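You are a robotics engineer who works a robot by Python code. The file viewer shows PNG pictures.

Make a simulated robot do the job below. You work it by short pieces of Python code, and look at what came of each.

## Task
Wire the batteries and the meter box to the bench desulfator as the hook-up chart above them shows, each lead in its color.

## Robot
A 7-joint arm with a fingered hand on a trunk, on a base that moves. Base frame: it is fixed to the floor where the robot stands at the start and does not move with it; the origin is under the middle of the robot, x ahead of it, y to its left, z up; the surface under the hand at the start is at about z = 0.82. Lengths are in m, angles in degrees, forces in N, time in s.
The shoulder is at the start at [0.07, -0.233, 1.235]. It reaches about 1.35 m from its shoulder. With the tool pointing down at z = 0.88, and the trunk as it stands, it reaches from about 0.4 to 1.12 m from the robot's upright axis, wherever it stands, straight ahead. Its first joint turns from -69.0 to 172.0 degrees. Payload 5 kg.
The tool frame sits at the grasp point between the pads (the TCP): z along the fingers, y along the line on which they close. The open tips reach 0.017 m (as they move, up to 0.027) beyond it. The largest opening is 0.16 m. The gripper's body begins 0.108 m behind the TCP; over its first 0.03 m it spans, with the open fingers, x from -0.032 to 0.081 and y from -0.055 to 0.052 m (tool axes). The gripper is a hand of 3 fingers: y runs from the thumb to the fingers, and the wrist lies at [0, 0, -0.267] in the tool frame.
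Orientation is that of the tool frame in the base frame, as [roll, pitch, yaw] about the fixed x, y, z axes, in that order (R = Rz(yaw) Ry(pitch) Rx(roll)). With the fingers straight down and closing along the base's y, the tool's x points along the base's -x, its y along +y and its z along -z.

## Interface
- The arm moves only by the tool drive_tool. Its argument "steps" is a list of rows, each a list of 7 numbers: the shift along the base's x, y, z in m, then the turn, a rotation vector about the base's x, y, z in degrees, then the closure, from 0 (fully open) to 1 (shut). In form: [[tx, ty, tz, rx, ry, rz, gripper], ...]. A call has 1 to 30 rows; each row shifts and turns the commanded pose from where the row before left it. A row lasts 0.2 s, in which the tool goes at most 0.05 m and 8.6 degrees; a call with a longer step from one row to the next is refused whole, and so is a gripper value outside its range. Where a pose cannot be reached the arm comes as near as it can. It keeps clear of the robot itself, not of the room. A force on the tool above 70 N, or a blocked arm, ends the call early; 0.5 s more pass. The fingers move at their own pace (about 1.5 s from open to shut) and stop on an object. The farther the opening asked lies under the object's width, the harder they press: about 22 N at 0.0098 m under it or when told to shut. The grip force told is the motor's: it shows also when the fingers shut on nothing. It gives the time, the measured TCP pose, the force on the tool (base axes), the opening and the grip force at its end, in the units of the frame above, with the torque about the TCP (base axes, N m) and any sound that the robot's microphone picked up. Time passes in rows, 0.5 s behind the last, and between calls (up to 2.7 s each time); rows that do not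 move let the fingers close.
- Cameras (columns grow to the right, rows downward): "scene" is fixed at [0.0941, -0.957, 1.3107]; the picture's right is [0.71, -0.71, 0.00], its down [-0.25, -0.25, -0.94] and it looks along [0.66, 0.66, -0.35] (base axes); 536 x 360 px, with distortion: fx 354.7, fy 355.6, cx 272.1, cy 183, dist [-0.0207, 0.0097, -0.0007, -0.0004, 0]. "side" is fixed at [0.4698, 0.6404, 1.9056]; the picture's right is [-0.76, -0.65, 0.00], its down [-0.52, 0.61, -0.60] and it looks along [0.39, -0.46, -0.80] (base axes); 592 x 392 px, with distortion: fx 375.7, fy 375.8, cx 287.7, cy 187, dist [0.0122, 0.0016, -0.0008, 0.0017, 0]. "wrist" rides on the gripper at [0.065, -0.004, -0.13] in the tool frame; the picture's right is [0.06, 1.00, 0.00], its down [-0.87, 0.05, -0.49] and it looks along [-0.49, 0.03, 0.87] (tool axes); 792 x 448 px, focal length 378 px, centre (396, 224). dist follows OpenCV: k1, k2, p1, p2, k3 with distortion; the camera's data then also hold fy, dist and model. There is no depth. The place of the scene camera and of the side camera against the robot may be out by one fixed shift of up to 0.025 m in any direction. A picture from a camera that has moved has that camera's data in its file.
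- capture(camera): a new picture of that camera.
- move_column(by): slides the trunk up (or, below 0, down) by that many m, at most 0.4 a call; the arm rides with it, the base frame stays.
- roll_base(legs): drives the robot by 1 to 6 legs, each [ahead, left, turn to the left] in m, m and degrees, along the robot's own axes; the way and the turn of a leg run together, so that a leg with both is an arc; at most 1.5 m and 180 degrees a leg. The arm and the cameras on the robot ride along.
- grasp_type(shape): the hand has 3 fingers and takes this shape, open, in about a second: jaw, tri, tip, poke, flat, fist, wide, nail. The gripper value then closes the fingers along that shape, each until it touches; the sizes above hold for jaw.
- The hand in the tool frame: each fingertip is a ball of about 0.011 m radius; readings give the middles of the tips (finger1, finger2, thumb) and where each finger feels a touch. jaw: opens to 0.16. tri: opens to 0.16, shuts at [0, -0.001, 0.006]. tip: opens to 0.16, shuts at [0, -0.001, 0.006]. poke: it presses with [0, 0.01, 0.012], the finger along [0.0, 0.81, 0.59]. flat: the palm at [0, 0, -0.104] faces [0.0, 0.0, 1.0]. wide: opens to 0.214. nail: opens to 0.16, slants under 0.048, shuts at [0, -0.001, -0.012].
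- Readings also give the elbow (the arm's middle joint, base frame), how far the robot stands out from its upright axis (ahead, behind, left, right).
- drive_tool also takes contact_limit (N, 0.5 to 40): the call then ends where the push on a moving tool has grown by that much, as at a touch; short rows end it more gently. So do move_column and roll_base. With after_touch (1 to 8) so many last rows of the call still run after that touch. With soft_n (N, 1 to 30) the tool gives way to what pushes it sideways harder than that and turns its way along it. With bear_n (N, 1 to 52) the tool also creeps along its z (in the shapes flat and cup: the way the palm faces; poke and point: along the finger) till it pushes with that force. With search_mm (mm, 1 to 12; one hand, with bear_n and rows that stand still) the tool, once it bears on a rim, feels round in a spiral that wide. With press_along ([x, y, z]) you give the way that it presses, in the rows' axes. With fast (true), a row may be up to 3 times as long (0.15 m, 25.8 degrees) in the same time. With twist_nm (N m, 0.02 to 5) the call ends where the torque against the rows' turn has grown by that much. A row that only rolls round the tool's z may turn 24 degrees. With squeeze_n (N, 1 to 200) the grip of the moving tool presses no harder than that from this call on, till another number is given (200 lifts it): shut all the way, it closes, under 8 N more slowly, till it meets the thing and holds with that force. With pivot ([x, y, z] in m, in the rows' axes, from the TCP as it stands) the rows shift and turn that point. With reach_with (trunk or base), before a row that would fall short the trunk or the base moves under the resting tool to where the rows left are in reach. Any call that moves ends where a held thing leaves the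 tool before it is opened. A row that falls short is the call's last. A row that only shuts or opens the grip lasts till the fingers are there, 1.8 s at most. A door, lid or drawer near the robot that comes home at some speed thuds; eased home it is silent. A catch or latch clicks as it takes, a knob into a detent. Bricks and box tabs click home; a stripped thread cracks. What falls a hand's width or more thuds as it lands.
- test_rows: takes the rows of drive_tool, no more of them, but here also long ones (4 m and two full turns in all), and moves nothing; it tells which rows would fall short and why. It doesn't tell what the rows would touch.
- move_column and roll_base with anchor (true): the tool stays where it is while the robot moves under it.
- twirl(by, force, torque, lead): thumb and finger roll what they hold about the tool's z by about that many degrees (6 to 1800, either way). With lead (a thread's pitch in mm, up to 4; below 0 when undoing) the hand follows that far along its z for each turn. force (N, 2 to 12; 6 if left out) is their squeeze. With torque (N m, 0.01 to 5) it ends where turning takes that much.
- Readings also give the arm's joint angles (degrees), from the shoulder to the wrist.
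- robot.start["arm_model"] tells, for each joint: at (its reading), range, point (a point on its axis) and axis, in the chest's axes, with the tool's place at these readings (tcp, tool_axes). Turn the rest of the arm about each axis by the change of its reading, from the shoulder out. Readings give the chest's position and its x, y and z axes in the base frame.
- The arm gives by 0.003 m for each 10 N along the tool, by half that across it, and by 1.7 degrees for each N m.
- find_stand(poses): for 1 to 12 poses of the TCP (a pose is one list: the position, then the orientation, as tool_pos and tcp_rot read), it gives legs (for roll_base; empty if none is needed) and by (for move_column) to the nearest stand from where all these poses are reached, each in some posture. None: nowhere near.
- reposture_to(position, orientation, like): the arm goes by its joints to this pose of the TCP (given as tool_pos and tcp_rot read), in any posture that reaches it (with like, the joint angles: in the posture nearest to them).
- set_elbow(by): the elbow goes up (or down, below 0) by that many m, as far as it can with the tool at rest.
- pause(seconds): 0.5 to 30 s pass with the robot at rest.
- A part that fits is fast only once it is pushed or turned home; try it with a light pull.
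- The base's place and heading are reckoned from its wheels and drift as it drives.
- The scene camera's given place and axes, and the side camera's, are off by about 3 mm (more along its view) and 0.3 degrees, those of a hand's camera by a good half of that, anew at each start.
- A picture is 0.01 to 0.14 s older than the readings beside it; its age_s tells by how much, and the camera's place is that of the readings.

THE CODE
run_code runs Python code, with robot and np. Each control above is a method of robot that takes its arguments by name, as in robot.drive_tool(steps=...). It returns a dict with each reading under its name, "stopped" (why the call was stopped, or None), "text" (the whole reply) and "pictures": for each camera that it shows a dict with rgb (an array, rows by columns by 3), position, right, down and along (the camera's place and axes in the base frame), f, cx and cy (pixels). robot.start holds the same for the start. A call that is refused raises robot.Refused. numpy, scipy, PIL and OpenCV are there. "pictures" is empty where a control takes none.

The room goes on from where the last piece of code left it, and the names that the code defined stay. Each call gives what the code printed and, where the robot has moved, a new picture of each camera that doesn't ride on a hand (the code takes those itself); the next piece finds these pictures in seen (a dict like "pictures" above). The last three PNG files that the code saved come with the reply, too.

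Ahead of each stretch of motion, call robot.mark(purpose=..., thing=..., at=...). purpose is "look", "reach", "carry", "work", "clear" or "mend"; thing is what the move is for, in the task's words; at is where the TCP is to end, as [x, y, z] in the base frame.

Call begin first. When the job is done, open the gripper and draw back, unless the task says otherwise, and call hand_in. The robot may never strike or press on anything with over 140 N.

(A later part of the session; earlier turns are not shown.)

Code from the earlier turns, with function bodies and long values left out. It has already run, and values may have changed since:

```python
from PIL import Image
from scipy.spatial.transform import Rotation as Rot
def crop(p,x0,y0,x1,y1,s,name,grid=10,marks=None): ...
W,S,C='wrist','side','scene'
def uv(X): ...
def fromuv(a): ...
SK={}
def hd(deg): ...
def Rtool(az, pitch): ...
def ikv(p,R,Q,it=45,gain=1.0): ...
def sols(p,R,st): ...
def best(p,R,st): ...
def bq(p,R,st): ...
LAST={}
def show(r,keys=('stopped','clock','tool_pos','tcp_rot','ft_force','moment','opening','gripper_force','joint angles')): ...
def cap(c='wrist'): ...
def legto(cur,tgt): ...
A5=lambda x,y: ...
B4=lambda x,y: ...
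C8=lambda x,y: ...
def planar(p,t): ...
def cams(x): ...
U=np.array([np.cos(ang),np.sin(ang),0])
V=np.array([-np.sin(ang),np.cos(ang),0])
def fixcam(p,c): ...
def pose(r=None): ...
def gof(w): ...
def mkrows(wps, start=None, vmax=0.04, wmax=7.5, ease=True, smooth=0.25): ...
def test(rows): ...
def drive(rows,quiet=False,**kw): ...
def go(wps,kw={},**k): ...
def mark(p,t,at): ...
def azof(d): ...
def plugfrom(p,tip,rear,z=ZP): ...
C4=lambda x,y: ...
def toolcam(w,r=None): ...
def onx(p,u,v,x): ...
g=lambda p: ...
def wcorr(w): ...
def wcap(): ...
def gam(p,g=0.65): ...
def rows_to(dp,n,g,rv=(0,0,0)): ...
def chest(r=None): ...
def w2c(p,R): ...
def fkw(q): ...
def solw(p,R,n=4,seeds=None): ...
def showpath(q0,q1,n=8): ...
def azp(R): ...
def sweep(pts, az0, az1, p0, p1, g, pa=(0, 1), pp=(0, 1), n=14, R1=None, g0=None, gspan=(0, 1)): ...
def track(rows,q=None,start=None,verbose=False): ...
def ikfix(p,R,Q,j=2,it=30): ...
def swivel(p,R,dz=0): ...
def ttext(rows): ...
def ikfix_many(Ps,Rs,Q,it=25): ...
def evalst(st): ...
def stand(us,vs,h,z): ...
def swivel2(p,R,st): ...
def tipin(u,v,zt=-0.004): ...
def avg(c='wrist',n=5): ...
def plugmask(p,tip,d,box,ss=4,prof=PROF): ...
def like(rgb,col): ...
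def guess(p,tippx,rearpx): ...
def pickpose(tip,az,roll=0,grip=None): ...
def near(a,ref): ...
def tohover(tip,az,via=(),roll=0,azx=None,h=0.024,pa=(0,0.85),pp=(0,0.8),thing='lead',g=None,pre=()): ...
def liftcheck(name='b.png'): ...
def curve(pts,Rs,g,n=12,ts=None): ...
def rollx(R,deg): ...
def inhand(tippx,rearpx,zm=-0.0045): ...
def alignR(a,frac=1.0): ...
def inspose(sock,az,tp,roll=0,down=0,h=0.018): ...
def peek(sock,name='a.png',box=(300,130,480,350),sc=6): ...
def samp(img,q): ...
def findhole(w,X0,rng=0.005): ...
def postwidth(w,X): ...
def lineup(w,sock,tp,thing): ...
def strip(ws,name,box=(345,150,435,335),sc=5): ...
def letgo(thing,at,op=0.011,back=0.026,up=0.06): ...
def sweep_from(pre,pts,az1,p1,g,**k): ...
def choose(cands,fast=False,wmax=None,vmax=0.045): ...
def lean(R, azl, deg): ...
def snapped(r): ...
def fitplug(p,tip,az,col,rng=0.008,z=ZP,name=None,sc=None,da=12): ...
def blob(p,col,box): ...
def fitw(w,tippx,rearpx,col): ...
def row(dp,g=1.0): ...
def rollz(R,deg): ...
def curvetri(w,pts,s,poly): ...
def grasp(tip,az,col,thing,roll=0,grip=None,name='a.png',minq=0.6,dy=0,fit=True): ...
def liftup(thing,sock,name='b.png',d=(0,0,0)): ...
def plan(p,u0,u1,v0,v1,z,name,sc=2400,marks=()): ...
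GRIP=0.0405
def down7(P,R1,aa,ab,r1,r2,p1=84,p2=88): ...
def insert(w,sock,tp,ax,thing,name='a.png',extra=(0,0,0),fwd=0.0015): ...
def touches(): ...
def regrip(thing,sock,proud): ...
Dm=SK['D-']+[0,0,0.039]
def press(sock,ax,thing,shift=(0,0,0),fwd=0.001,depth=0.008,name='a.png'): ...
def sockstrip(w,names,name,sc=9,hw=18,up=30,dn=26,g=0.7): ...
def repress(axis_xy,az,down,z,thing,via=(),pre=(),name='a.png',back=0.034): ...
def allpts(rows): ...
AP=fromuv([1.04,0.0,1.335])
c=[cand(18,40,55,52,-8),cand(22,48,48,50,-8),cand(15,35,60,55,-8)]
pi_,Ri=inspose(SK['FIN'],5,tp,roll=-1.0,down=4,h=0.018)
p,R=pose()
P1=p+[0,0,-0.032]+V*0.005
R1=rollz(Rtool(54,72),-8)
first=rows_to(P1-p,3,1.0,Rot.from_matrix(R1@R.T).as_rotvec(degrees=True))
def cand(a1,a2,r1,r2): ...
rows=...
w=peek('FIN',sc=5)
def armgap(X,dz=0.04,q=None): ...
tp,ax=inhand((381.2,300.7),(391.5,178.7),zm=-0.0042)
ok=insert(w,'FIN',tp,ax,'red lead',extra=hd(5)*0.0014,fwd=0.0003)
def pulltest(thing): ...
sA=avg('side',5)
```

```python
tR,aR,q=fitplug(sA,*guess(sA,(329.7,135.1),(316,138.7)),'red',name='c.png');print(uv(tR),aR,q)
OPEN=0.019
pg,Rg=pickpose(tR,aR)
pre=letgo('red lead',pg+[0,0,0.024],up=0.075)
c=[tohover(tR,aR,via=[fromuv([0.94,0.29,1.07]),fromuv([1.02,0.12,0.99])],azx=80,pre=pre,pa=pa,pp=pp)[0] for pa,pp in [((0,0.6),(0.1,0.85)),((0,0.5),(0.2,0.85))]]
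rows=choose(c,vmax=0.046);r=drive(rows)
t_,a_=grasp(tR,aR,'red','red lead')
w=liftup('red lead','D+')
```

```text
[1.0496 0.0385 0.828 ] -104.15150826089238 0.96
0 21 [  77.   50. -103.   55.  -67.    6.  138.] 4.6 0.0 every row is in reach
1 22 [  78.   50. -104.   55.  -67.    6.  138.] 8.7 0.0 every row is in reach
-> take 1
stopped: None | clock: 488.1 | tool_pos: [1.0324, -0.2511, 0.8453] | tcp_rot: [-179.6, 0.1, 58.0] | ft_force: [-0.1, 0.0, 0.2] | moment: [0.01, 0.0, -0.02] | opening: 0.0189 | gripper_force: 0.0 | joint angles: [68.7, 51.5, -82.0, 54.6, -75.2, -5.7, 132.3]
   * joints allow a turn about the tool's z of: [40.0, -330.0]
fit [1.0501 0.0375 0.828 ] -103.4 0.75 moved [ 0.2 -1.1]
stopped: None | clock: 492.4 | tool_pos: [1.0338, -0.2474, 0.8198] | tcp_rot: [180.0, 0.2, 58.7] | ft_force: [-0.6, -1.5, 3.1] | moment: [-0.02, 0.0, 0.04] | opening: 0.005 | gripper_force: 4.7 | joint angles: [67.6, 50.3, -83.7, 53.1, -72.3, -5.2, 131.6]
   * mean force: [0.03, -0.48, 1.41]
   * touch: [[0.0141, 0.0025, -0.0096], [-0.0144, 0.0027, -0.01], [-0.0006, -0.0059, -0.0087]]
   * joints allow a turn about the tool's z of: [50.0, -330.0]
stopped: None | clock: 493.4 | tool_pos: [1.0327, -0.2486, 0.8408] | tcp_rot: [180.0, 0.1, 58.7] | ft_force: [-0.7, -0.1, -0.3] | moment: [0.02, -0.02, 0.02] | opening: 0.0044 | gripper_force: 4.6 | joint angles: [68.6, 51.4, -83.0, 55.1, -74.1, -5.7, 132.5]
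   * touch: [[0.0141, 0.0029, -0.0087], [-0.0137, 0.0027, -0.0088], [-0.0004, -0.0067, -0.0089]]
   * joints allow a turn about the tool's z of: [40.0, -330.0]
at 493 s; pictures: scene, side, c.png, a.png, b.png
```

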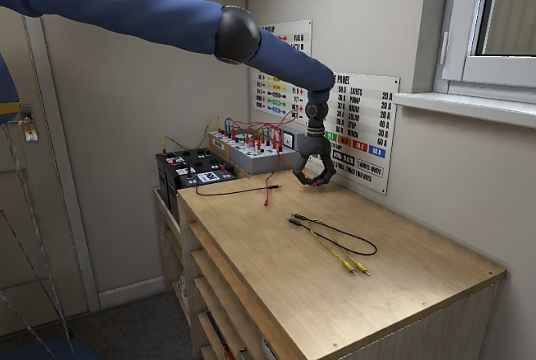

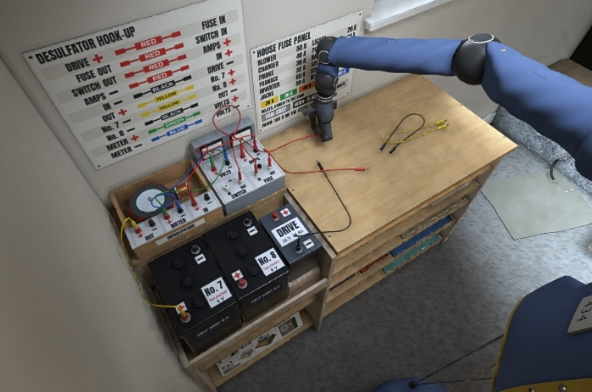

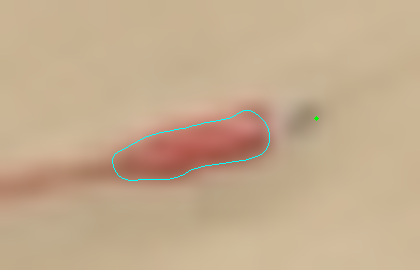

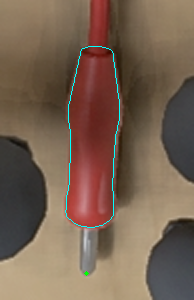

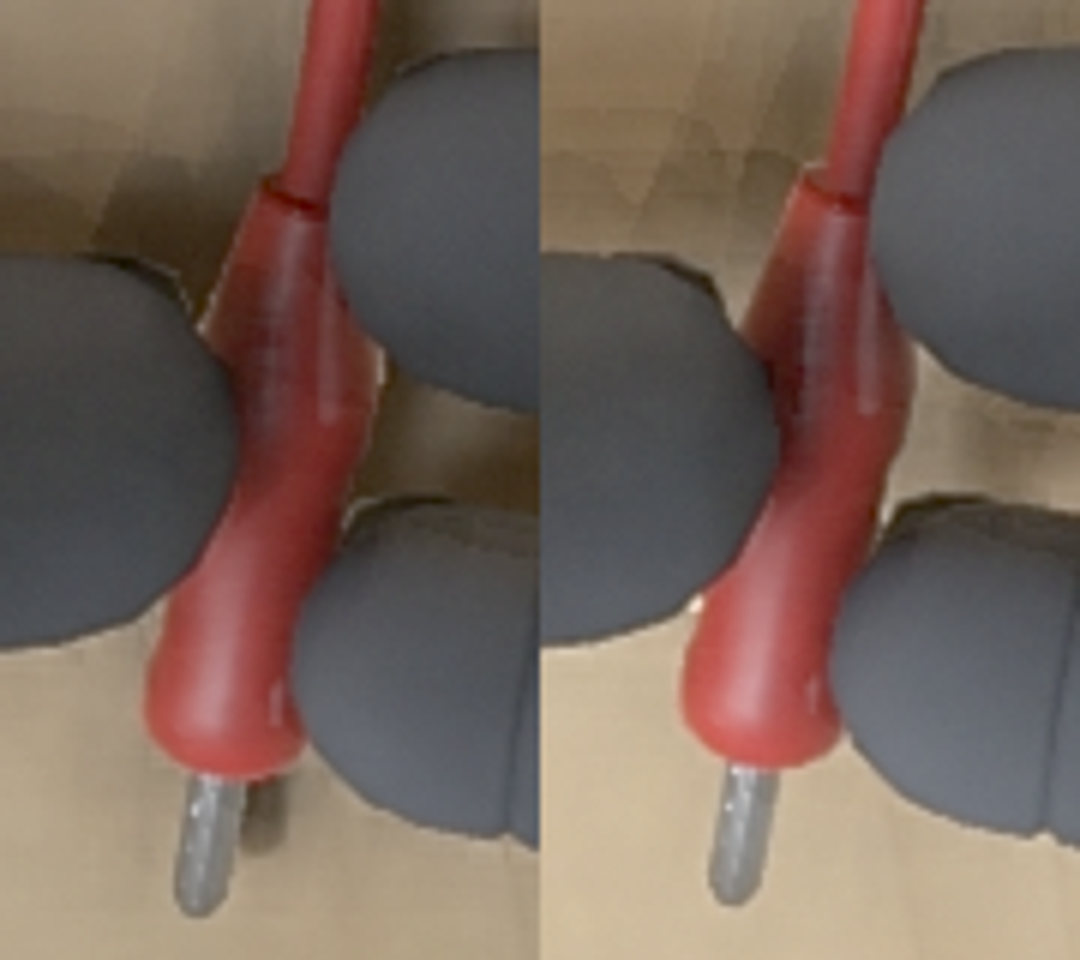

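```python
tp,ax=inhand((377.3,300.8),(395.2,181),zm=-0.0078)
def benchgap(X):
    u,v,z=uv(X);return np.linalg.norm([max(0.63-u,0),max(v-0.34,0),max(z-0.8225,0)])
def battgap(X):
    u,v,z=uv(X);return np.linalg.norm([max(0.655-u,0),max(0.34-v,0),max(z-0.835,0)])
def gaps(q,obs=()):
    pts=fkw(q)[2];segs=np.concatenate([np.linspace(pts[i],pts[i+1],12) for i in (3,4,5)])
    return round(min(benchgap(x) for x in segs),3),round(min(battgap(x) for x in segs),3),[round(np.linalg.norm(segs-o,axis=1).min(),3) for o in obs],uv(pts[4])
def family(p,R):
    out=[]
    for seed in ([20,10,-40,88,62,-30,95],[35,25,-70,90,70,-40,115],[55,30,-100,85,70,-60,135],[70,40,-115,95,40,-50,150]):
        Q,e=ikv(*w2c(p,R),[np.array(seed,float)],it=30,gain=1)
        if e[0]<0.002: out.append(Q[0])
    return out
for az in (35,50,65):
    for dn in (7,12):
        Rr=Rtool(az,90-dn);pp_=SK['D+']+[0,0,0.021]+hd(az)*0.006
        for q in family(pp_,Rr): print(az,dn,np.round(q),gaps(q,[Dm]))
```

```text
tip [-0.0403 -0.0047 -0.0078] skew y -4.4  z 0.1 deg
35 7 [  2.  38. -39. 102.  28. -13. 122.] (np.float64(0.069), np.float64(0.072), [np.float64(0.12)], array([0.5603, 0.2023, 0.8925]))
35 7 [ 18.  47. -66. 101.  44. -18. 133.] (np.float64(0.069), np.float64(0.072), [np.float64(0.12)], array([0.5669, 0.1961, 0.888 ]))
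35 7 [ 30.  50. -84. 100.  52. -22. 138.] (np.float64(0.069), np.float64(0.072), [np.float64(0.12)], array([0.5723, 0.1918, 0.8855]))
35 7 [ 32.  50. -87. 100.  53. -23. 139.] (np.float64(0.069), np.float64(0.072), [np.float64(0.12)], array([0.5734, 0.1911, 0.885 ]))
35 12 [  2.  39. -38. 104.  24. -19. 123.] (np.float64(0.087), np.float64(0.086), [np.float64(0.121)], array([0.5676, 0.2002, 0.9149]))
35 12 [ 20.  49. -67. 103.  39. -24. 135.] (np.float64(0.087), np.float64(0.086), [np.float64(0.121)], array([0.5754, 0.1935, 0.9126]))
35 12 [ 33.  51. -86. 103.  48. -28. 141.] (np.float64(0.087), np.float64(0.086), [np.float64(0.121)], array([0.5816, 0.1891, 0.9113]))
35 12 [ 36.  52. -90. 102.  49. -29. 142.] (np.float64(0.087), np.float64(0.086), [np.float64(0.121)], array([0.5829, 0.1883, 0.9111]))
50 7 [  4.  44. -38.  99.  13.  -1. 130.] (np.float64(0.069), np.float64(0.101), [np.float64(0.157)], array([0.6166, 0.1427, 0.9088]))
50 7 [ 22.  53. -68.  99.  32.  -5. 141.] (np.float64(0.069), np.float64(0.101), [np.float64(0.157)], array([0.6204, 0.1393, 0.9051]))
50 7 [ 34.  55. -86.  98.  40.  -8. 146.] (np.float64(0.069), np.float64(0.101), [np.float64(0.157)], array([0.6239, 0.1367, 0.9028]))
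50 7 [ 36.  55. -90.  98.  42.  -8. 147.] (np.float64(0.069), np.float64(0.101), [np.float64(0.157)], array([0.6249, 0.136 , 0.9024]))
50 12 [  4.  45. -36. 102.   9.  -7. 130.] (np.float64(0.087), np.float64(0.11), [np.float64(0.157)], array([0.6241, 0.1419, 0.9326]))
50 12 [ 23.  55. -68. 101.  26. -10. 142.] (np.float64(0.087), np.float64(0.11), [np.float64(0.157)], array([0.6284, 0.1388, 0.9311]))
50 12 [ 36.  56. -87. 101.  35. -12. 147.] (np.float64(0.087), np.float64(0.11), [np.float64(0.157)], array([0.632 , 0.1365, 0.93  ]))
50 12 [ 38.  57. -91. 100.  37. -13. 148.] (np.float64(0.087), np.float64(0.11), [np.float64(0.157)], array([0.6329, 0.136 , 0.9298]))
65 7 [  8.  48. -38.  94.   0.  13. 132.] (np.float64(0.069), np.float64(0.125), [np.float64(0.193)], array([0.6823, 0.1042, 0.9256]))
65 7 [ 25.  56. -68.  94.  20.  12. 144.] (np.float64(0.069), np.float64(0.125), [np.float64(0.193)], array([0.681 , 0.1034, 0.9207]))
65 7 [ 35.  57. -84.  93.  29.  10. 149.] (np.float64(0.069), np.float64(0.125), [np.float64(0.193)], array([0.6822, 0.1018, 0.9178]))
65 7 [ 38.  57. -88.  93.  31.   9. 150.] (np.float64(0.069), np.float64(0.125), [np.float64(0.193)], array([0.6826, 0.1014, 0.9171]))
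65 12 [  8.  49. -36.  97.  -5.   8. 132.] (np.float64(0.087), np.float64(0.132), [np.float64(0.192)], array([0.6891, 0.1049, 0.95  ]))
65 12 [ 26.  57. -67.  96.  15.   7. 144.] (np.float64(0.087), np.float64(0.132), [np.float64(0.192)], array([0.6883, 0.1044, 0.9473]))
65 12 [ 38.  59. -85.  96.  24.   5. 150.] (np.float64(0.087), np.float64(0.132), [np.float64(0.192)], array([0.6894, 0.1031, 0.9452]))
65 12 [ 40.  59. -89.  96.  26.   5. 151.] (np.float64(0.087), np.float64(0.132), [np.float64(0.192)], array([0.6897, 0.1028, 0.9448]))
at 493 s; pictures: none, as the robot has not moved
```

```python
pi_,Ri=inspose(SK['D+'],55,tp,roll=-3.5,down=6,h=0.018);print(uv(Ri@ax))
p,R=pose();a0,_=azp(R)
def cand(a0_,a1,a2,r1,r2,r3):
    return curve([p,fromuv([1.02,0.11,1.04]),fromuv([0.92,0.25,1.25]),fromuv([0.83,0.37,1.22]),pi_+[0,0,0.15]-U*0.01,pi_+[0,0,0.04],pi_],[R,rollz(Rtool(a0_,25),r1),rollz(Rtool(a1,64),r2),rollz(Rtool(a2,78),r3),Ri,Ri],1.0,n=26,ts=[0,0.2,0.46,0.64,0.9,1])
c=[cand(74,68,62,0,-8,-8),cand(76,74,68,0,-10,-10),cand(74,62,58,-4,-12,-10)]
rows=choose(c,vmax=0.04)
mark('carry','red lead',pi_);r=drive(rows,squeeze_n=11)
w=peek('D+',sc=5);Image.fromarray(gam(w,0.8)['rgb']).save('b.png');print(gaps(LAST['joint angles'],[Dm]))
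```

```text
[-0.0716 -0.076  -0.9945]
0 27 [ 33.  57. -81. 100.  34.  -3. 143.] 9.0 0.0 every row is in reach
1 27 [ 33.  57. -82. 100.  34.  -3. 143.] 11.9 0.0 every row is in reach
2 27 [ 34.  57. -83. 100.  35.  -3. 143.] 9.9 0.0 every row is in reach
-> take 1
stopped: None | clock: 499.2 | tool_pos: [0.9372, 0.1413, 0.9044] | tcp_rot: [150.2, -83.1, 67.2] | ft_force: [-0.3, -1.1, 0.4] | moment: [0.0, 0.01, 0.02] | opening: 0.0018 | gripper_force: 10.7 | joint angles: [29.2, 57.2, -75.8, 100.8, 31.6, -2.5, 141.2]
   * touch: [[0.0094, 0.0039, -0.0028], [-0.0133, 0.0028, -0.0068], [-0.0051, -0.0056, -0.0046]]
   * joints allow a turn about the tool's z of: [30.0, -330.0]
(np.float64(0.108), np.float64(0.131), [np.float64(0.171)], array([0.642 , 0.1265, 0.9428]))
at 499 s; pictures: scene, side, a.png, b.png
```

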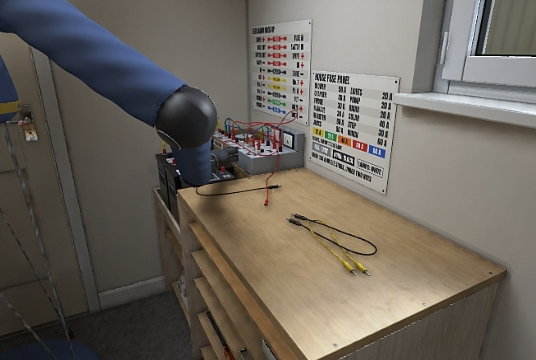

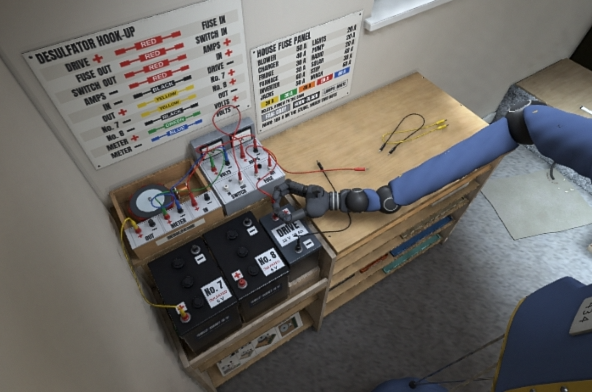

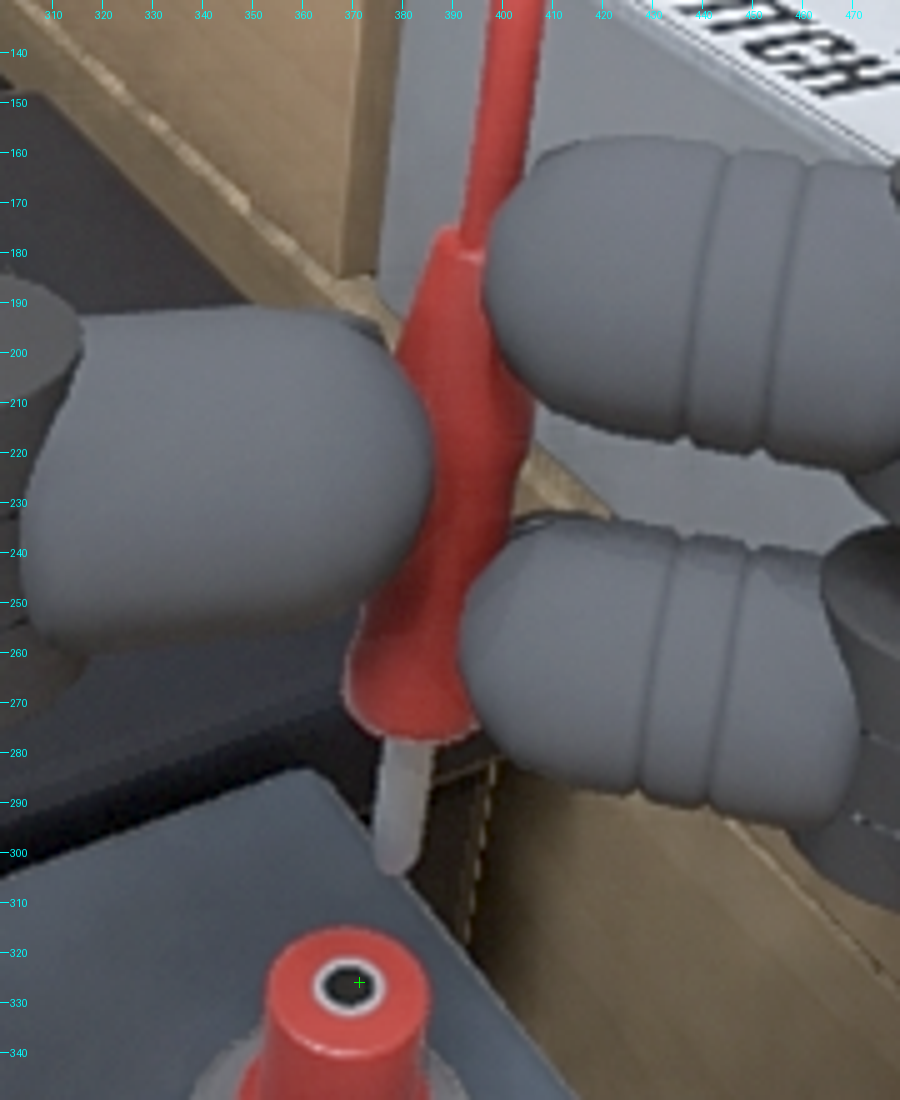

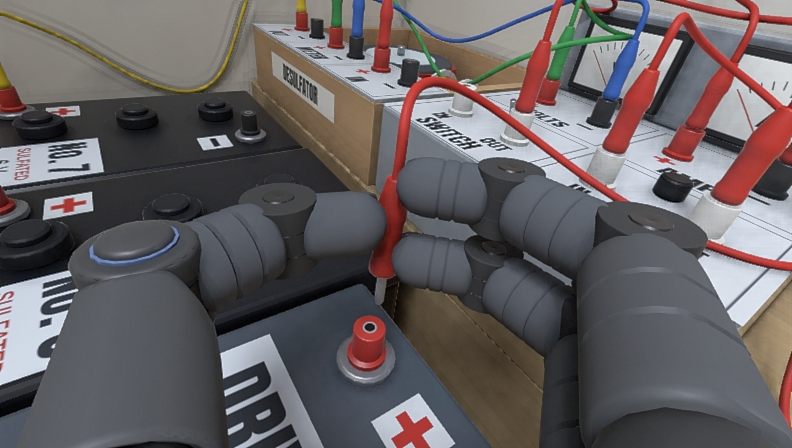

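```python
w=avg('wrist',4)
for zm in (-0.004,-0.005):
    tp,ax=inhand((378.0,304.0),(394.0,178.2),zm=zm);aw=w['R']@ax;print(uv(aw),np.degrees(np.arccos(-aw[2])),aw@hd(55),aw@hd(145))
sA=avg('side',5);crop(gam(sA,0.8),235,125,325,225,10,'a.png')
```

```text
tip [-0.0413 -0.0043 -0.0085] skew y -3.6  z -6.8 deg
[-0.13   -0.1783 -0.9754] 12.74454679555115 -0.22056429630692417 0.004216955249427765
tip [-0.0409 -0.0043 -0.009 ] skew y -3.6  z -6.0 deg
[-0.1218 -0.1676 -0.9783] 11.957823974597687 -0.2071596701491576 0.003637890290261761
at 499 s; pictures: a.png
```

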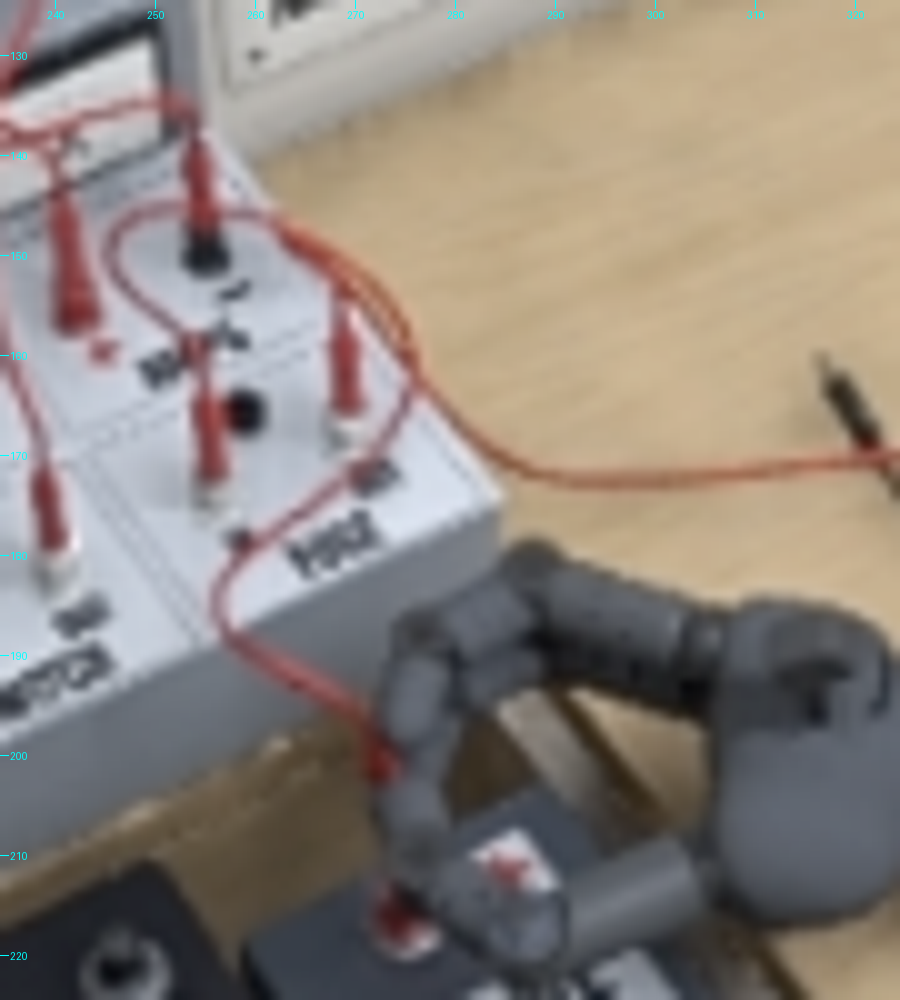

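```python
def insert2(w,sock,tp,ax,thing,R2,dpitch=0,extra=(0,0,0),fwd=0.0008,name='a.png'):
    X,q=findhole(w,SK[sock]);print('hole',np.round((X-SK[sock])*1000,1),'q',round(q),np.round(postwidth(w,X)[0]*1000,2))
    p2=X+[0,0,0.002]+extra-R2@tp;dp=p2-w['p'];rv=Rot.from_matrix(R2@w['R'].T).as_rotvec(degrees=True);dxy=dp*[1,1,0]
    mark('work',thing,p2-[0,0,0.018])
    drive(rows_to(dxy*0.7+[0,0,dp[2]*0.35],1,1.0,rv*0.7)+rows_to(dxy*0.3+[0,0,dp[2]*0.4],1,1.0,rv*0.3)+rows_to([0,0,dp[2]*0.25],1,1.0),quiet=True);ws=[wcap()]
    aw=R2@ax;side=aw*[1,1,0];fw=R2[:,2]*[1,1,0];print('tilt',round(np.degrees(np.arccos(-aw[2])),1))
    r=drive(rows_to(side*0.004+[0,0,-0.008],3,1.0),contact_limit=6,squeeze_n=13);ws.append(wcap())
    if r['stopped']: strip(ws,name);print('NOT IN');return False
    r=drive(rows_to(side*0.022+fw*fwd+[0,0,-0.009],3,1.0,-R2[:,1]*dpitch)+rows_to([0,0,-0.013],5,1.0),contact_limit=18,squeeze_n=18);ws.append(wcap())
    ok=snapped(r);strip(ws,name,sc=4);print('SNAP' if ok else 'NO SNAP');return ok
tp,ax=inhand((378.0,304.0),(394.0,178.2),zm=-0.0045)
R2=inspose(SK['D+'],55,tp,roll=-3.5,down=1)[1]
print(azp(Rot.from_rotvec(-R2[:,1]*np.radians(4)).as_matrix()@R2),azp(R2))
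```

```text
tip [-0.0411 -0.0043 -0.0088] skew y -3.6  z -6.4 deg
(np.float64(55.06115949176913), np.float64(85.0074111590822)) (np.float64(55.06115949176913), np.float64(88.99999943040721))
at 499 s; pictures: none, as the robot has not moved
```

```python
ok=insert2(w,'D+',tp,ax,'red lead',R2,dpitch=4,extra=hd(55)*0.0005)
if ok:
    w2=wcap();pulltest('red lead');strip([w2,wcap()],'b.png',sc=4)
```

```text
hole [-0.9  0.4  0. ] q 107 [14.65  0.03]
tilt 7.4
stopped: None | clock: 502.0 | tool_pos: [0.9371, 0.1432, 0.8828] | tcp_rot: [108.3, -86.2, 108.6] | ft_force: [0.5, 1.7, 3.1] | moment: [-0.01, -0.02, -0.01] | opening: 0.0011 | gripper_force: 12.8 | joint angles: [27.0, 54.0, -76.2, 95.8, 37.6, 3.0, 140.5]
   * touch: [[0.0106, 0.004, -0.0027], [-0.0137, 0.003, -0.0062], [-0.0059, -0.0057, -0.0041]]
   * joints allow a turn about the tool's z of: [90.0, -330.0]
stopped: None | clock: 503.9 | tool_pos: [0.9336, 0.1428, 0.8649] | tcp_rot: [144.1, -84.1, 72.7] | ft_force: [-2.7, -0.4, 19.9] | moment: [0.03, 0.16, 0.0] | opening: 0.0011 | gripper_force: 17.6 | joint angles: [27.3, 54.3, -76.2, 96.0, 34.5, 0.6, 140.8]
   * touch: [[0.0108, 0.0032, -0.0065], [-0.0115, 0.003, -0.0048], [-0.0042, -0.0059, -0.0049]]
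   * joints allow a turn about the tool's z of: [90.0, -330.0]
   * heard: snap
SNAP
pull [-0.7, 0.0, -1.2] k 2705 rose 0.0001
at 505 s; pictures: scene, side, a.png, b.png
```

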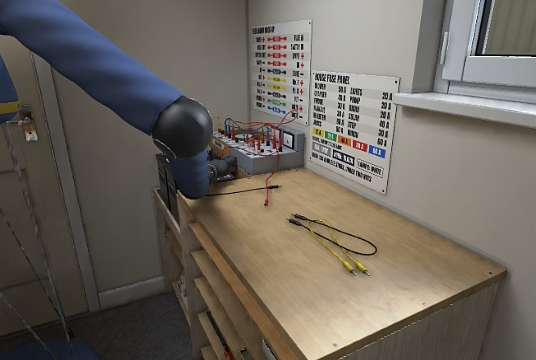

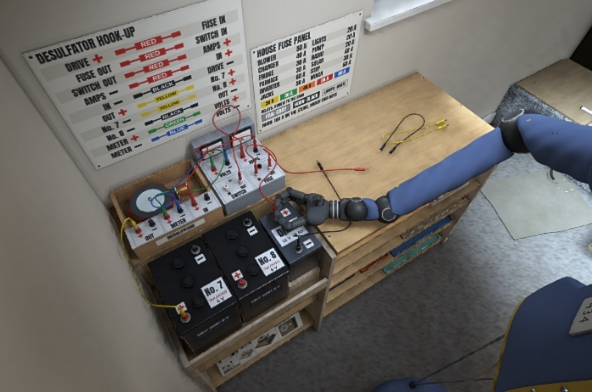

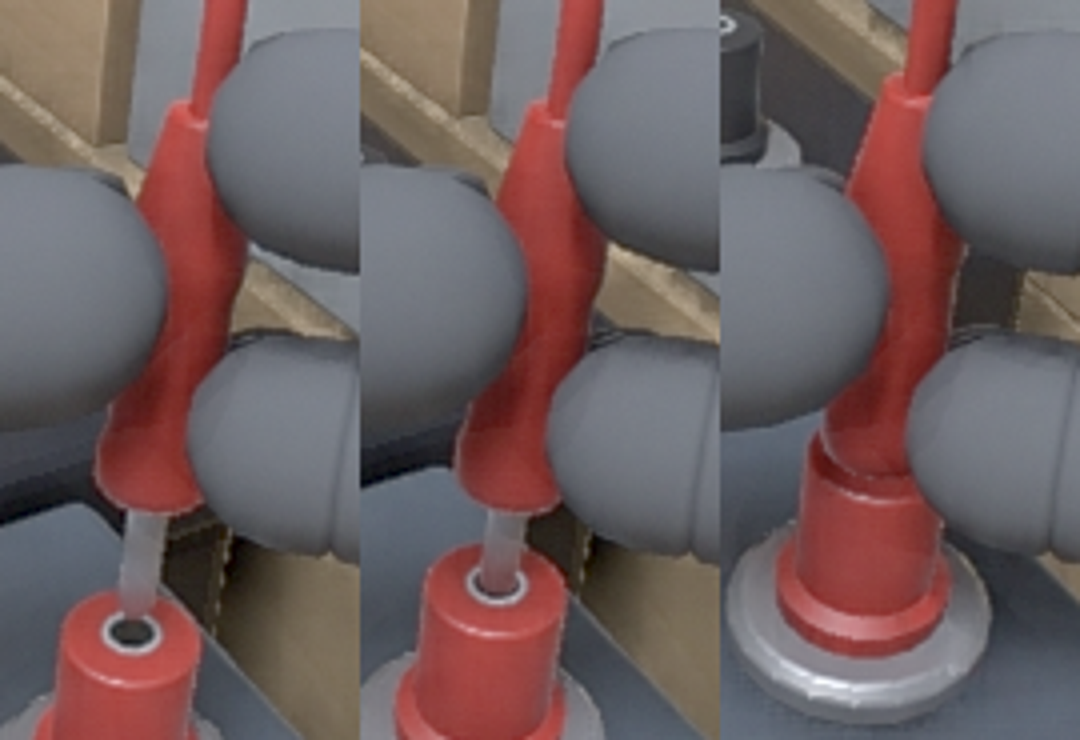

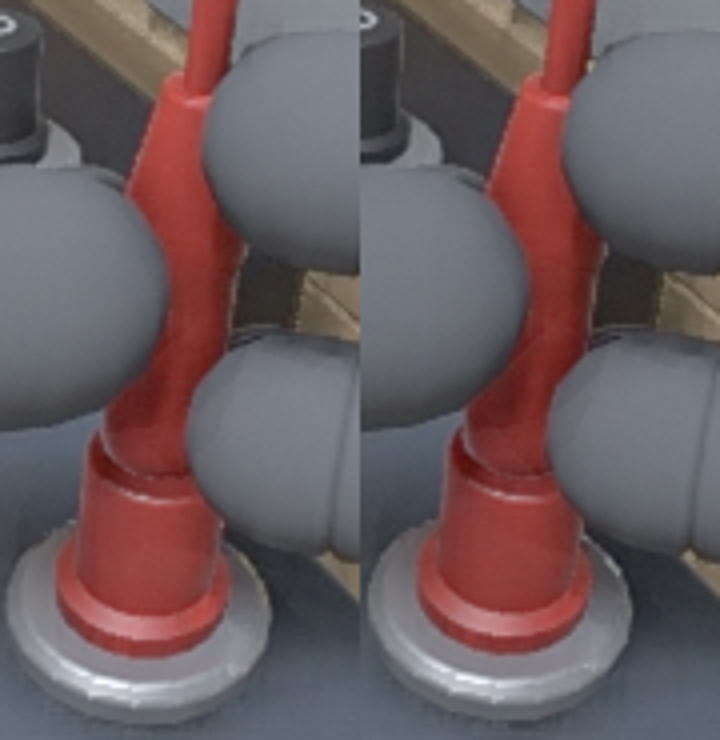

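```python
sA=avg('side',6)
tR,aR,q=fitplug(sA,*guess(sA,(367,169.2),(353.5,169)),'red',name='c.png');print(uv(tR),aR,q)
crop(gam(sA,0.8),235,125,305,215,11,'a.png')
p,R=pose();zb=R[:,2];pre=[(p-zb*0.026+[0,0,0.008],R,gof(0.014)),(p-zb*0.04+[0,0,0.065],R,gof(0.019))]
for da in (0,4,8):
  for pa,pp in [((0,0.5),(0.05,0.9)),((0,0.5),(0.1,1.0))]:
    wps=tohover(tR,aR+da,via=[fromuv([0.84,0.22,0.99])],azx=60,pre=pre,pa=pa,pp=pp)[0]
    rows=mkrows(wps,wmax=8.2,vmax=0.045);print(da,len(rows),track(rows),ttext(rows)[:130])
```

```text
[0.8355 0.0185 0.828 ] -122.47568074285677 0.88
0 16 (array([ 52.,  68., -70.,  93., -75., -14., 169.]), np.float64(1.2), np.float64(0.0)) every row is in reach
0 16 (array([ 49.,  68., -65.,  92., -76., -15., 169.]), np.float64(3.4), np.float64(0.0)) every row is in reach
4 16 (array([ 55.,  69., -74.,  93., -74., -13., 166.]), np.float64(5.0), np.float64(0.0)) every row is in reach
4 16 (array([ 51.,  68., -69.,  93., -75., -14., 165.]), np.float64(6.6), np.float64(0.0)) every row is in reach
8 16 (array([ 57.,  69., -77.,  94., -73., -13., 163.]), np.float64(8.5), np.float64(0.0)) every row is in reach
8 16 (array([ 53.,  68., -72.,  93., -74., -14., 162.]), np.float64(9.8), np.float64(0.0)) every row is in reach
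at 505 s; pictures: scene, side, c.png, a.png
```

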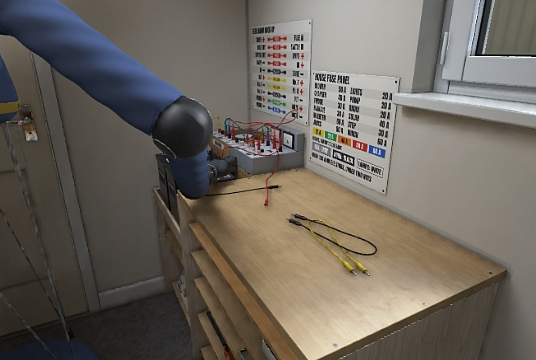

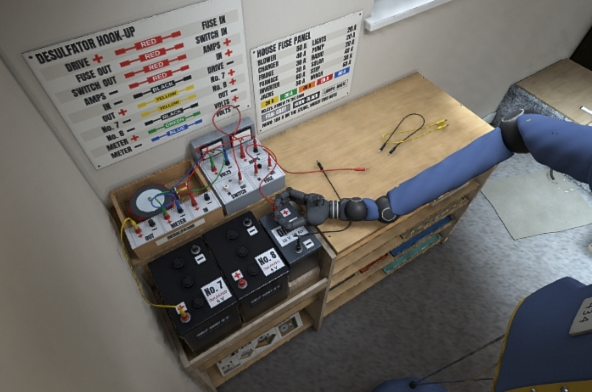

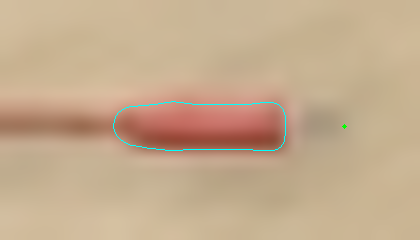

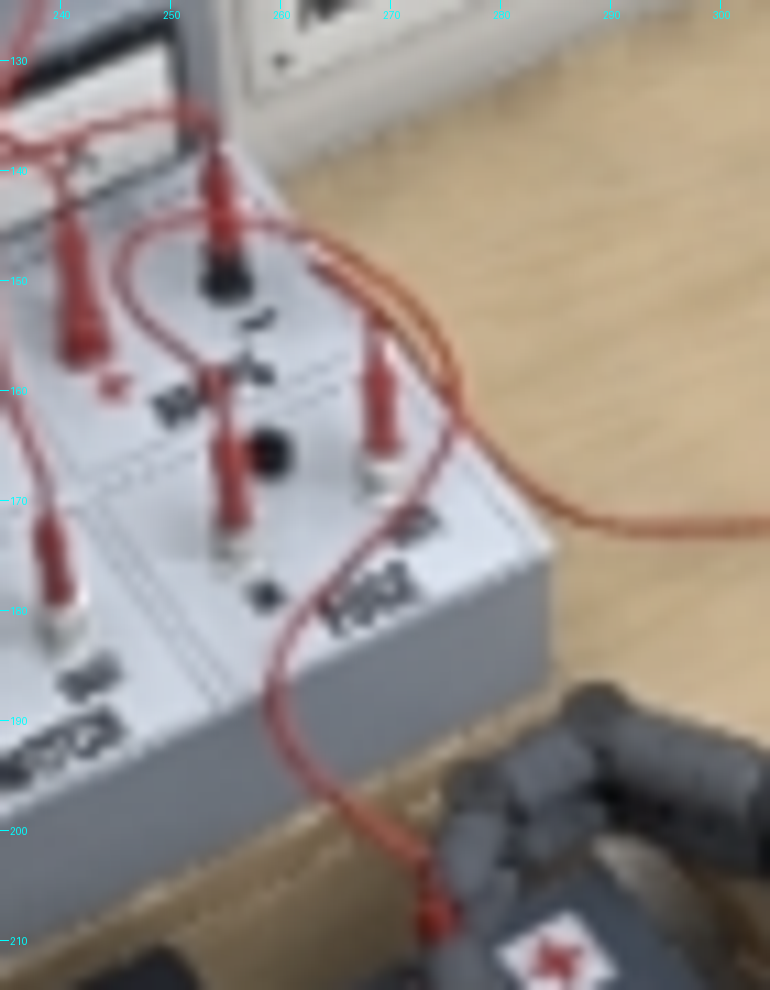

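```python
pg,_=pickpose(tR,aR)
pre=letgo('red lead',pg+[0,0,0.024],up=0.065)
rows=choose([tohover(tR,aR+3,via=[fromuv([0.84,0.22,0.99])],azx=60,pre=pre,pa=(0,0.5),pp=(0.1,0.95))[0]]);r=drive(rows)
w=wcap();t_,a_,q=fitplug(w,tR,aR,'red',name='a.png',rng=0.006,da=6);print(uv(t_),a_,q)
a2=max(a_,-121);t2=t_-hd(a_)*GRIP+hd(a2)*GRIP
grasp(t2,a2,'red','red lead',fit=False)
w=liftup('red lead','SIN')
```

```text
0 16 [ 52.  68. -70.  93. -75. -14. 166.] 5.4 0.0 every row is in reach
stopped: None | clock: 509.2 | tool_pos: [0.8311, -0.211, 0.8454] | tcp_rot: [-179.9, 0.0, 42.5] | ft_force: [-0.3, -0.2, -0.1] | moment: [0.01, 0.01, 0.01] | opening: 0.0187 | gripper_force: 0.1 | joint angles: [54.9, 69.1, -73.7, 94.2, -73.9, -13.4, 167.9]
   * joints allow a turn about the tool's z of: [0.0, -340.0]
[0.8357 0.0184 0.828 ] -121.95233312291802 0.73
stopped: None | clock: 512.1 | tool_pos: [0.8337, -0.2089, 0.8194] | tcp_rot: [-179.9, 0.2, 41.6] | ft_force: [0.6, 0.3, 2.5] | moment: [0.02, 0.03, 0.03] | opening: 0.0022 | gripper_force: 5.1 | joint angles: [53.4, 67.6, -74.4, 92.0, -71.7, -14.1, 167.6]
   * mean force: [0.36, 0.14, 0.93]
   * touch: [[0.0139, 0.0025, -0.0069], [-0.0142, 0.0023, -0.0078], [-0.0016, -0.0064, -0.0066]]
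   * joints allow a turn about the tool's z of: [0.0, -340.0]
stopped: None | clock: 513.9 | tool_pos: [0.8332, -0.2094, 0.8445] | tcp_rot: [-179.9, 0.2, 41.6] | ft_force: [0.0, 0.6, -0.1] | moment: [-0.01, 0.01, -0.01] | opening: 0.0001 | gripper_force: 12.1 | joint angles: [54.4, 68.4, -73.4, 93.6, -73.7, -13.7, 168.6]
   * touch: [[0.0112, 0.0019, -0.0044], [-0.0132, 0.0021, -0.0062], [-0.0026, -0.0071, -0.0058]]
   * joints allow a turn about the tool's z of: [0.0, -340.0]
at 514 s; pictures: scene, side, a.png, b.png
```

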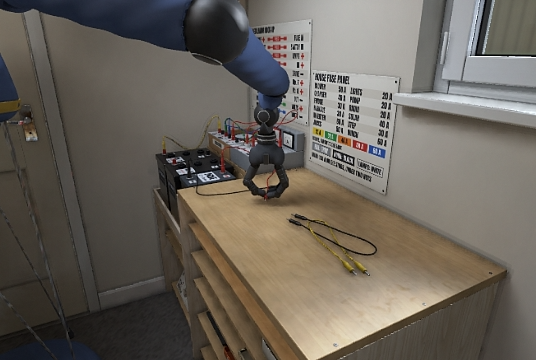

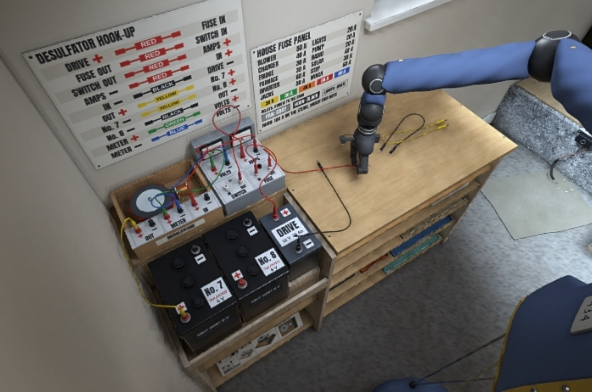

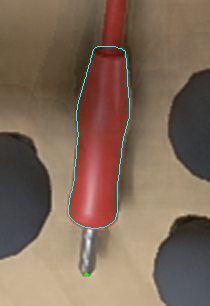

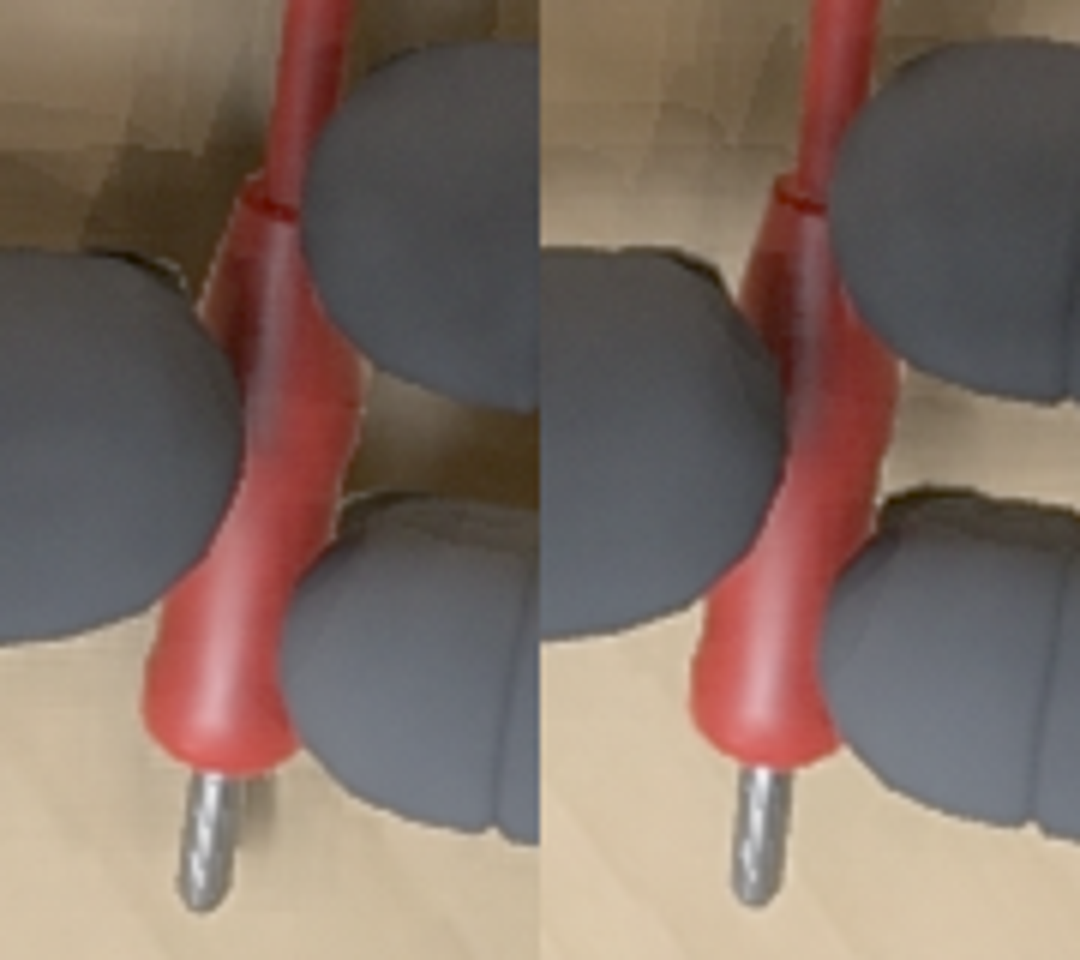

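```python
tp,ax=inhand((380.8,300.8),(391.2,181.5),zm=-0.0048)
pi_,Ri=inspose(SK['SIN'],-5,tp,roll=-1.3,down=5,h=0.018);print(uv(Ri@ax))
p,R=pose();a0,_=azp(R)
def cand(a0_,a1,a2,r1=0,r2=0,r3=0,zt=1.23):
    return curve([p,fromuv([0.89,0.11,1.03]),fromuv([0.99,0.30,zt]),fromuv([1.08,0.52,zt-0.04]),fromuv([1.03,0.535,1.075]),pi_+[0,0,0.03],pi_],[R,rollz(Rtool(a0_,28),r1),rollz(Rtool(a1,68),r2),rollz(Rtool(a2,80),r3),Ri,Ri],1.0,n=26,ts=[0,0.2,0.49,0.73,0.92,1])
c=[cand(68,55,25,-3,-10,-6),cand(70,60,30,-5,-12,-8),cand(64,52,22,-10,-14,-8)]
rows=choose(c,vmax=0.04)
mark('carry','red lead',pi_);r=drive(rows)
w=peek('SIN',sc=5);Image.fromarray(gam(w,0.8)['rgb']).save('b.png')
print(armgap(Dm))
```

```text
tip [-0.0421 -0.0032 -0.0055] skew y -1.4  z -1.1 deg
[-0.1059  0.0114 -0.9943]
0 27 [ 23.   9. -39.  82.  67. -27.  92.] 4.9 0.0 every row is in reach
1 28 [ 23.   9. -39.  82.  67. -27.  92.] 5.2 0.0 every row is in reach
2 27 [ 24.  10. -40.  82.  67. -27.  92.] 5.0 0.0 every row is in reach
-> take 2
stopped: None | clock: 520.1 | tool_pos: [1.0958, 0.1886, 0.9775] | tcp_rot: [167.1, -84.8, -9.9] | ft_force: [-0.1, 0.0, -0.5] | moment: [-0.02, -0.03, 0.01] | opening: 0.0001 | gripper_force: 12.4 | joint angles: [32.8, 17.7, -60.0, 80.5, 78.9, -40.3, 100.2]
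   * touch: [[0.0096, 0.0017, -0.0026], [-0.0122, 0.0032, -0.0059], [-0.0039, -0.0061, -0.0047]]
   * joints allow a turn about the tool's z of: [90.0, -270.0]
[array([0.5212, 0.1293, 0.9769]), array([0.6396, 0.5331, 0.9116]), array([0.7169, 0.5382, 0.9653])]
[np.float64(0.103), np.float64(0.135), np.float64(0.15)]
at 520 s; pictures: scene, side, a.png, b.png
```

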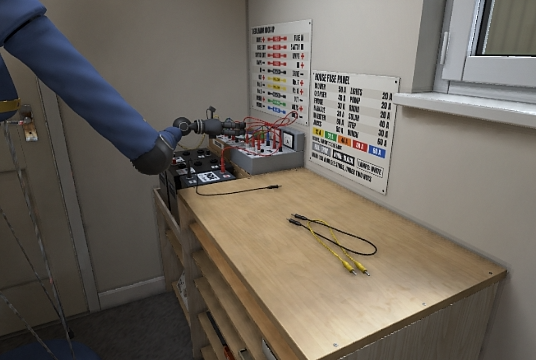

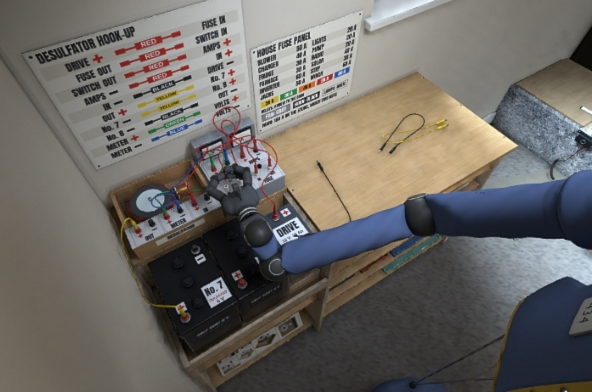

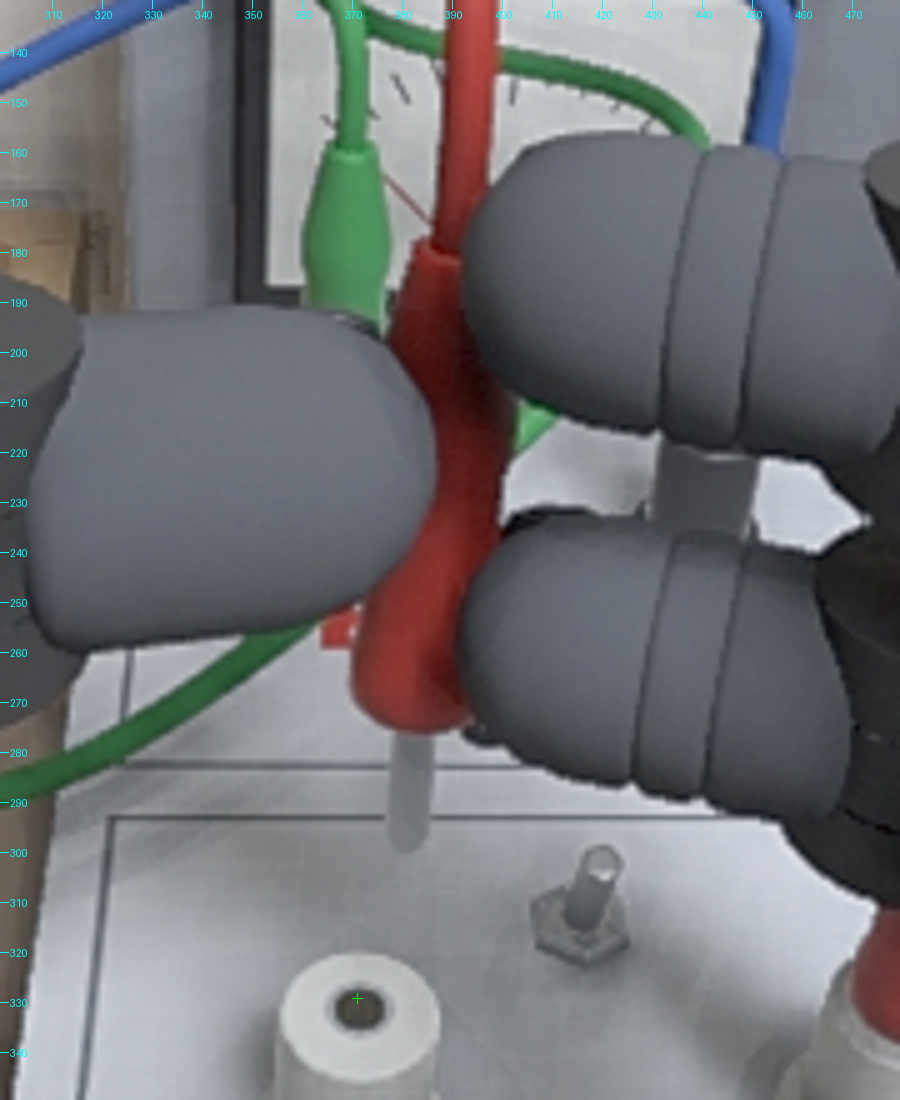

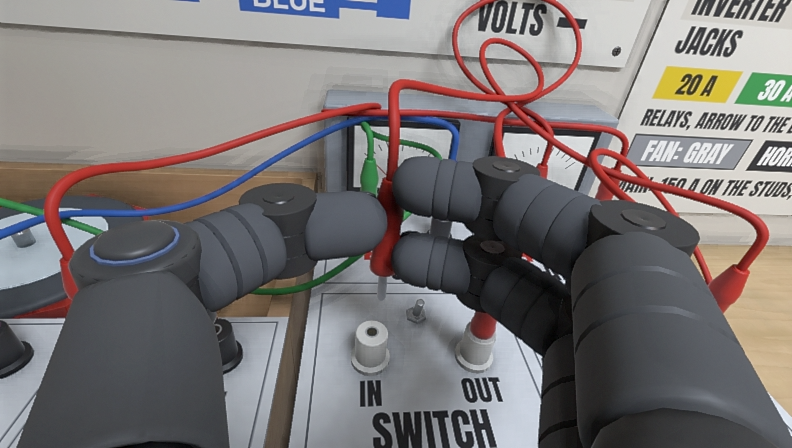

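```python
tp,ax=inhand((380.8,299.8),(390.5,181),zm=-0.0044)
ok=insert(w,'SIN',tp,ax,'red lead',extra=hd(-5)*0.0015,fwd=0.0003)
if ok:
    w2=wcap();pulltest('red lead');strip([w2,wcap()],'b.png',sc=4)
sA=avg('side',5);crop(gam(sA,0.8),365,100,460,170,11,'c.png')
```

```text
tip [-0.0421 -0.0032 -0.0049] skew y -1.2  z -0.8 deg
hole [-1.2  0.2  0. ] q 80 post [14.4   0.11] 1.06
shift [ -1.4   3.9 -15.5]
stopped: None | clock: 522.0 | tool_pos: [1.0954, 0.191, 0.9534] | tcp_rot: [167.1, -84.9, -10.1] | ft_force: [1.0, -0.5, 0.8] | moment: [0.02, 0.02, 0.01] | opening: 0.0001 | gripper_force: 13.9 | joint angles: [27.4, 13.3, -50.3, 79.0, 72.8, -32.3, 98.9]
   * touch: [[0.0103, 0.0019, -0.0017], [-0.0158, 0.0024, -0.0047], [-0.0031, -0.0064, -0.0041]]
   * joints allow a turn about the tool's z of: [90.0, -280.0]
stopped: stopped in row 8: the force on the tool changed by as much as was asked; the commanded pose now lies on the row's line, as far along as the tool got | clock: 524.0 | tool_pos: [1.0935, 0.1913, 0.9398] | tcp_rot: [166.8, -84.9, -9.5] | ft_force: [-1.9, -0.3, -6.5] | moment: [-0.07, -0.07, -0.01] | opening: 0.0001 | gripper_force: 18.2 | joint angles: [26.8, 12.9, -50.1, 77.8, 72.1, -31.1, 100.0]
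   * touch: [[0.0121, 0.0027, -0.0043], [-0.0162, 0.0029, -0.0038], [-0.0015, -0.0064, -0.0049]]
   * joints allow a turn about the tool's z of: [90.0, -280.0]
   * heard: snap
   * stopped in row 8: the force on the tool changed by as much as was asked; the commanded pose now lies on the row's line, as far along as the tool got
SNAP
pull [-1.9, -0.3, -6.5] k 3200 rose 0.0
at 524 s; pictures: scene, side, a.png, b.png, c.png
```

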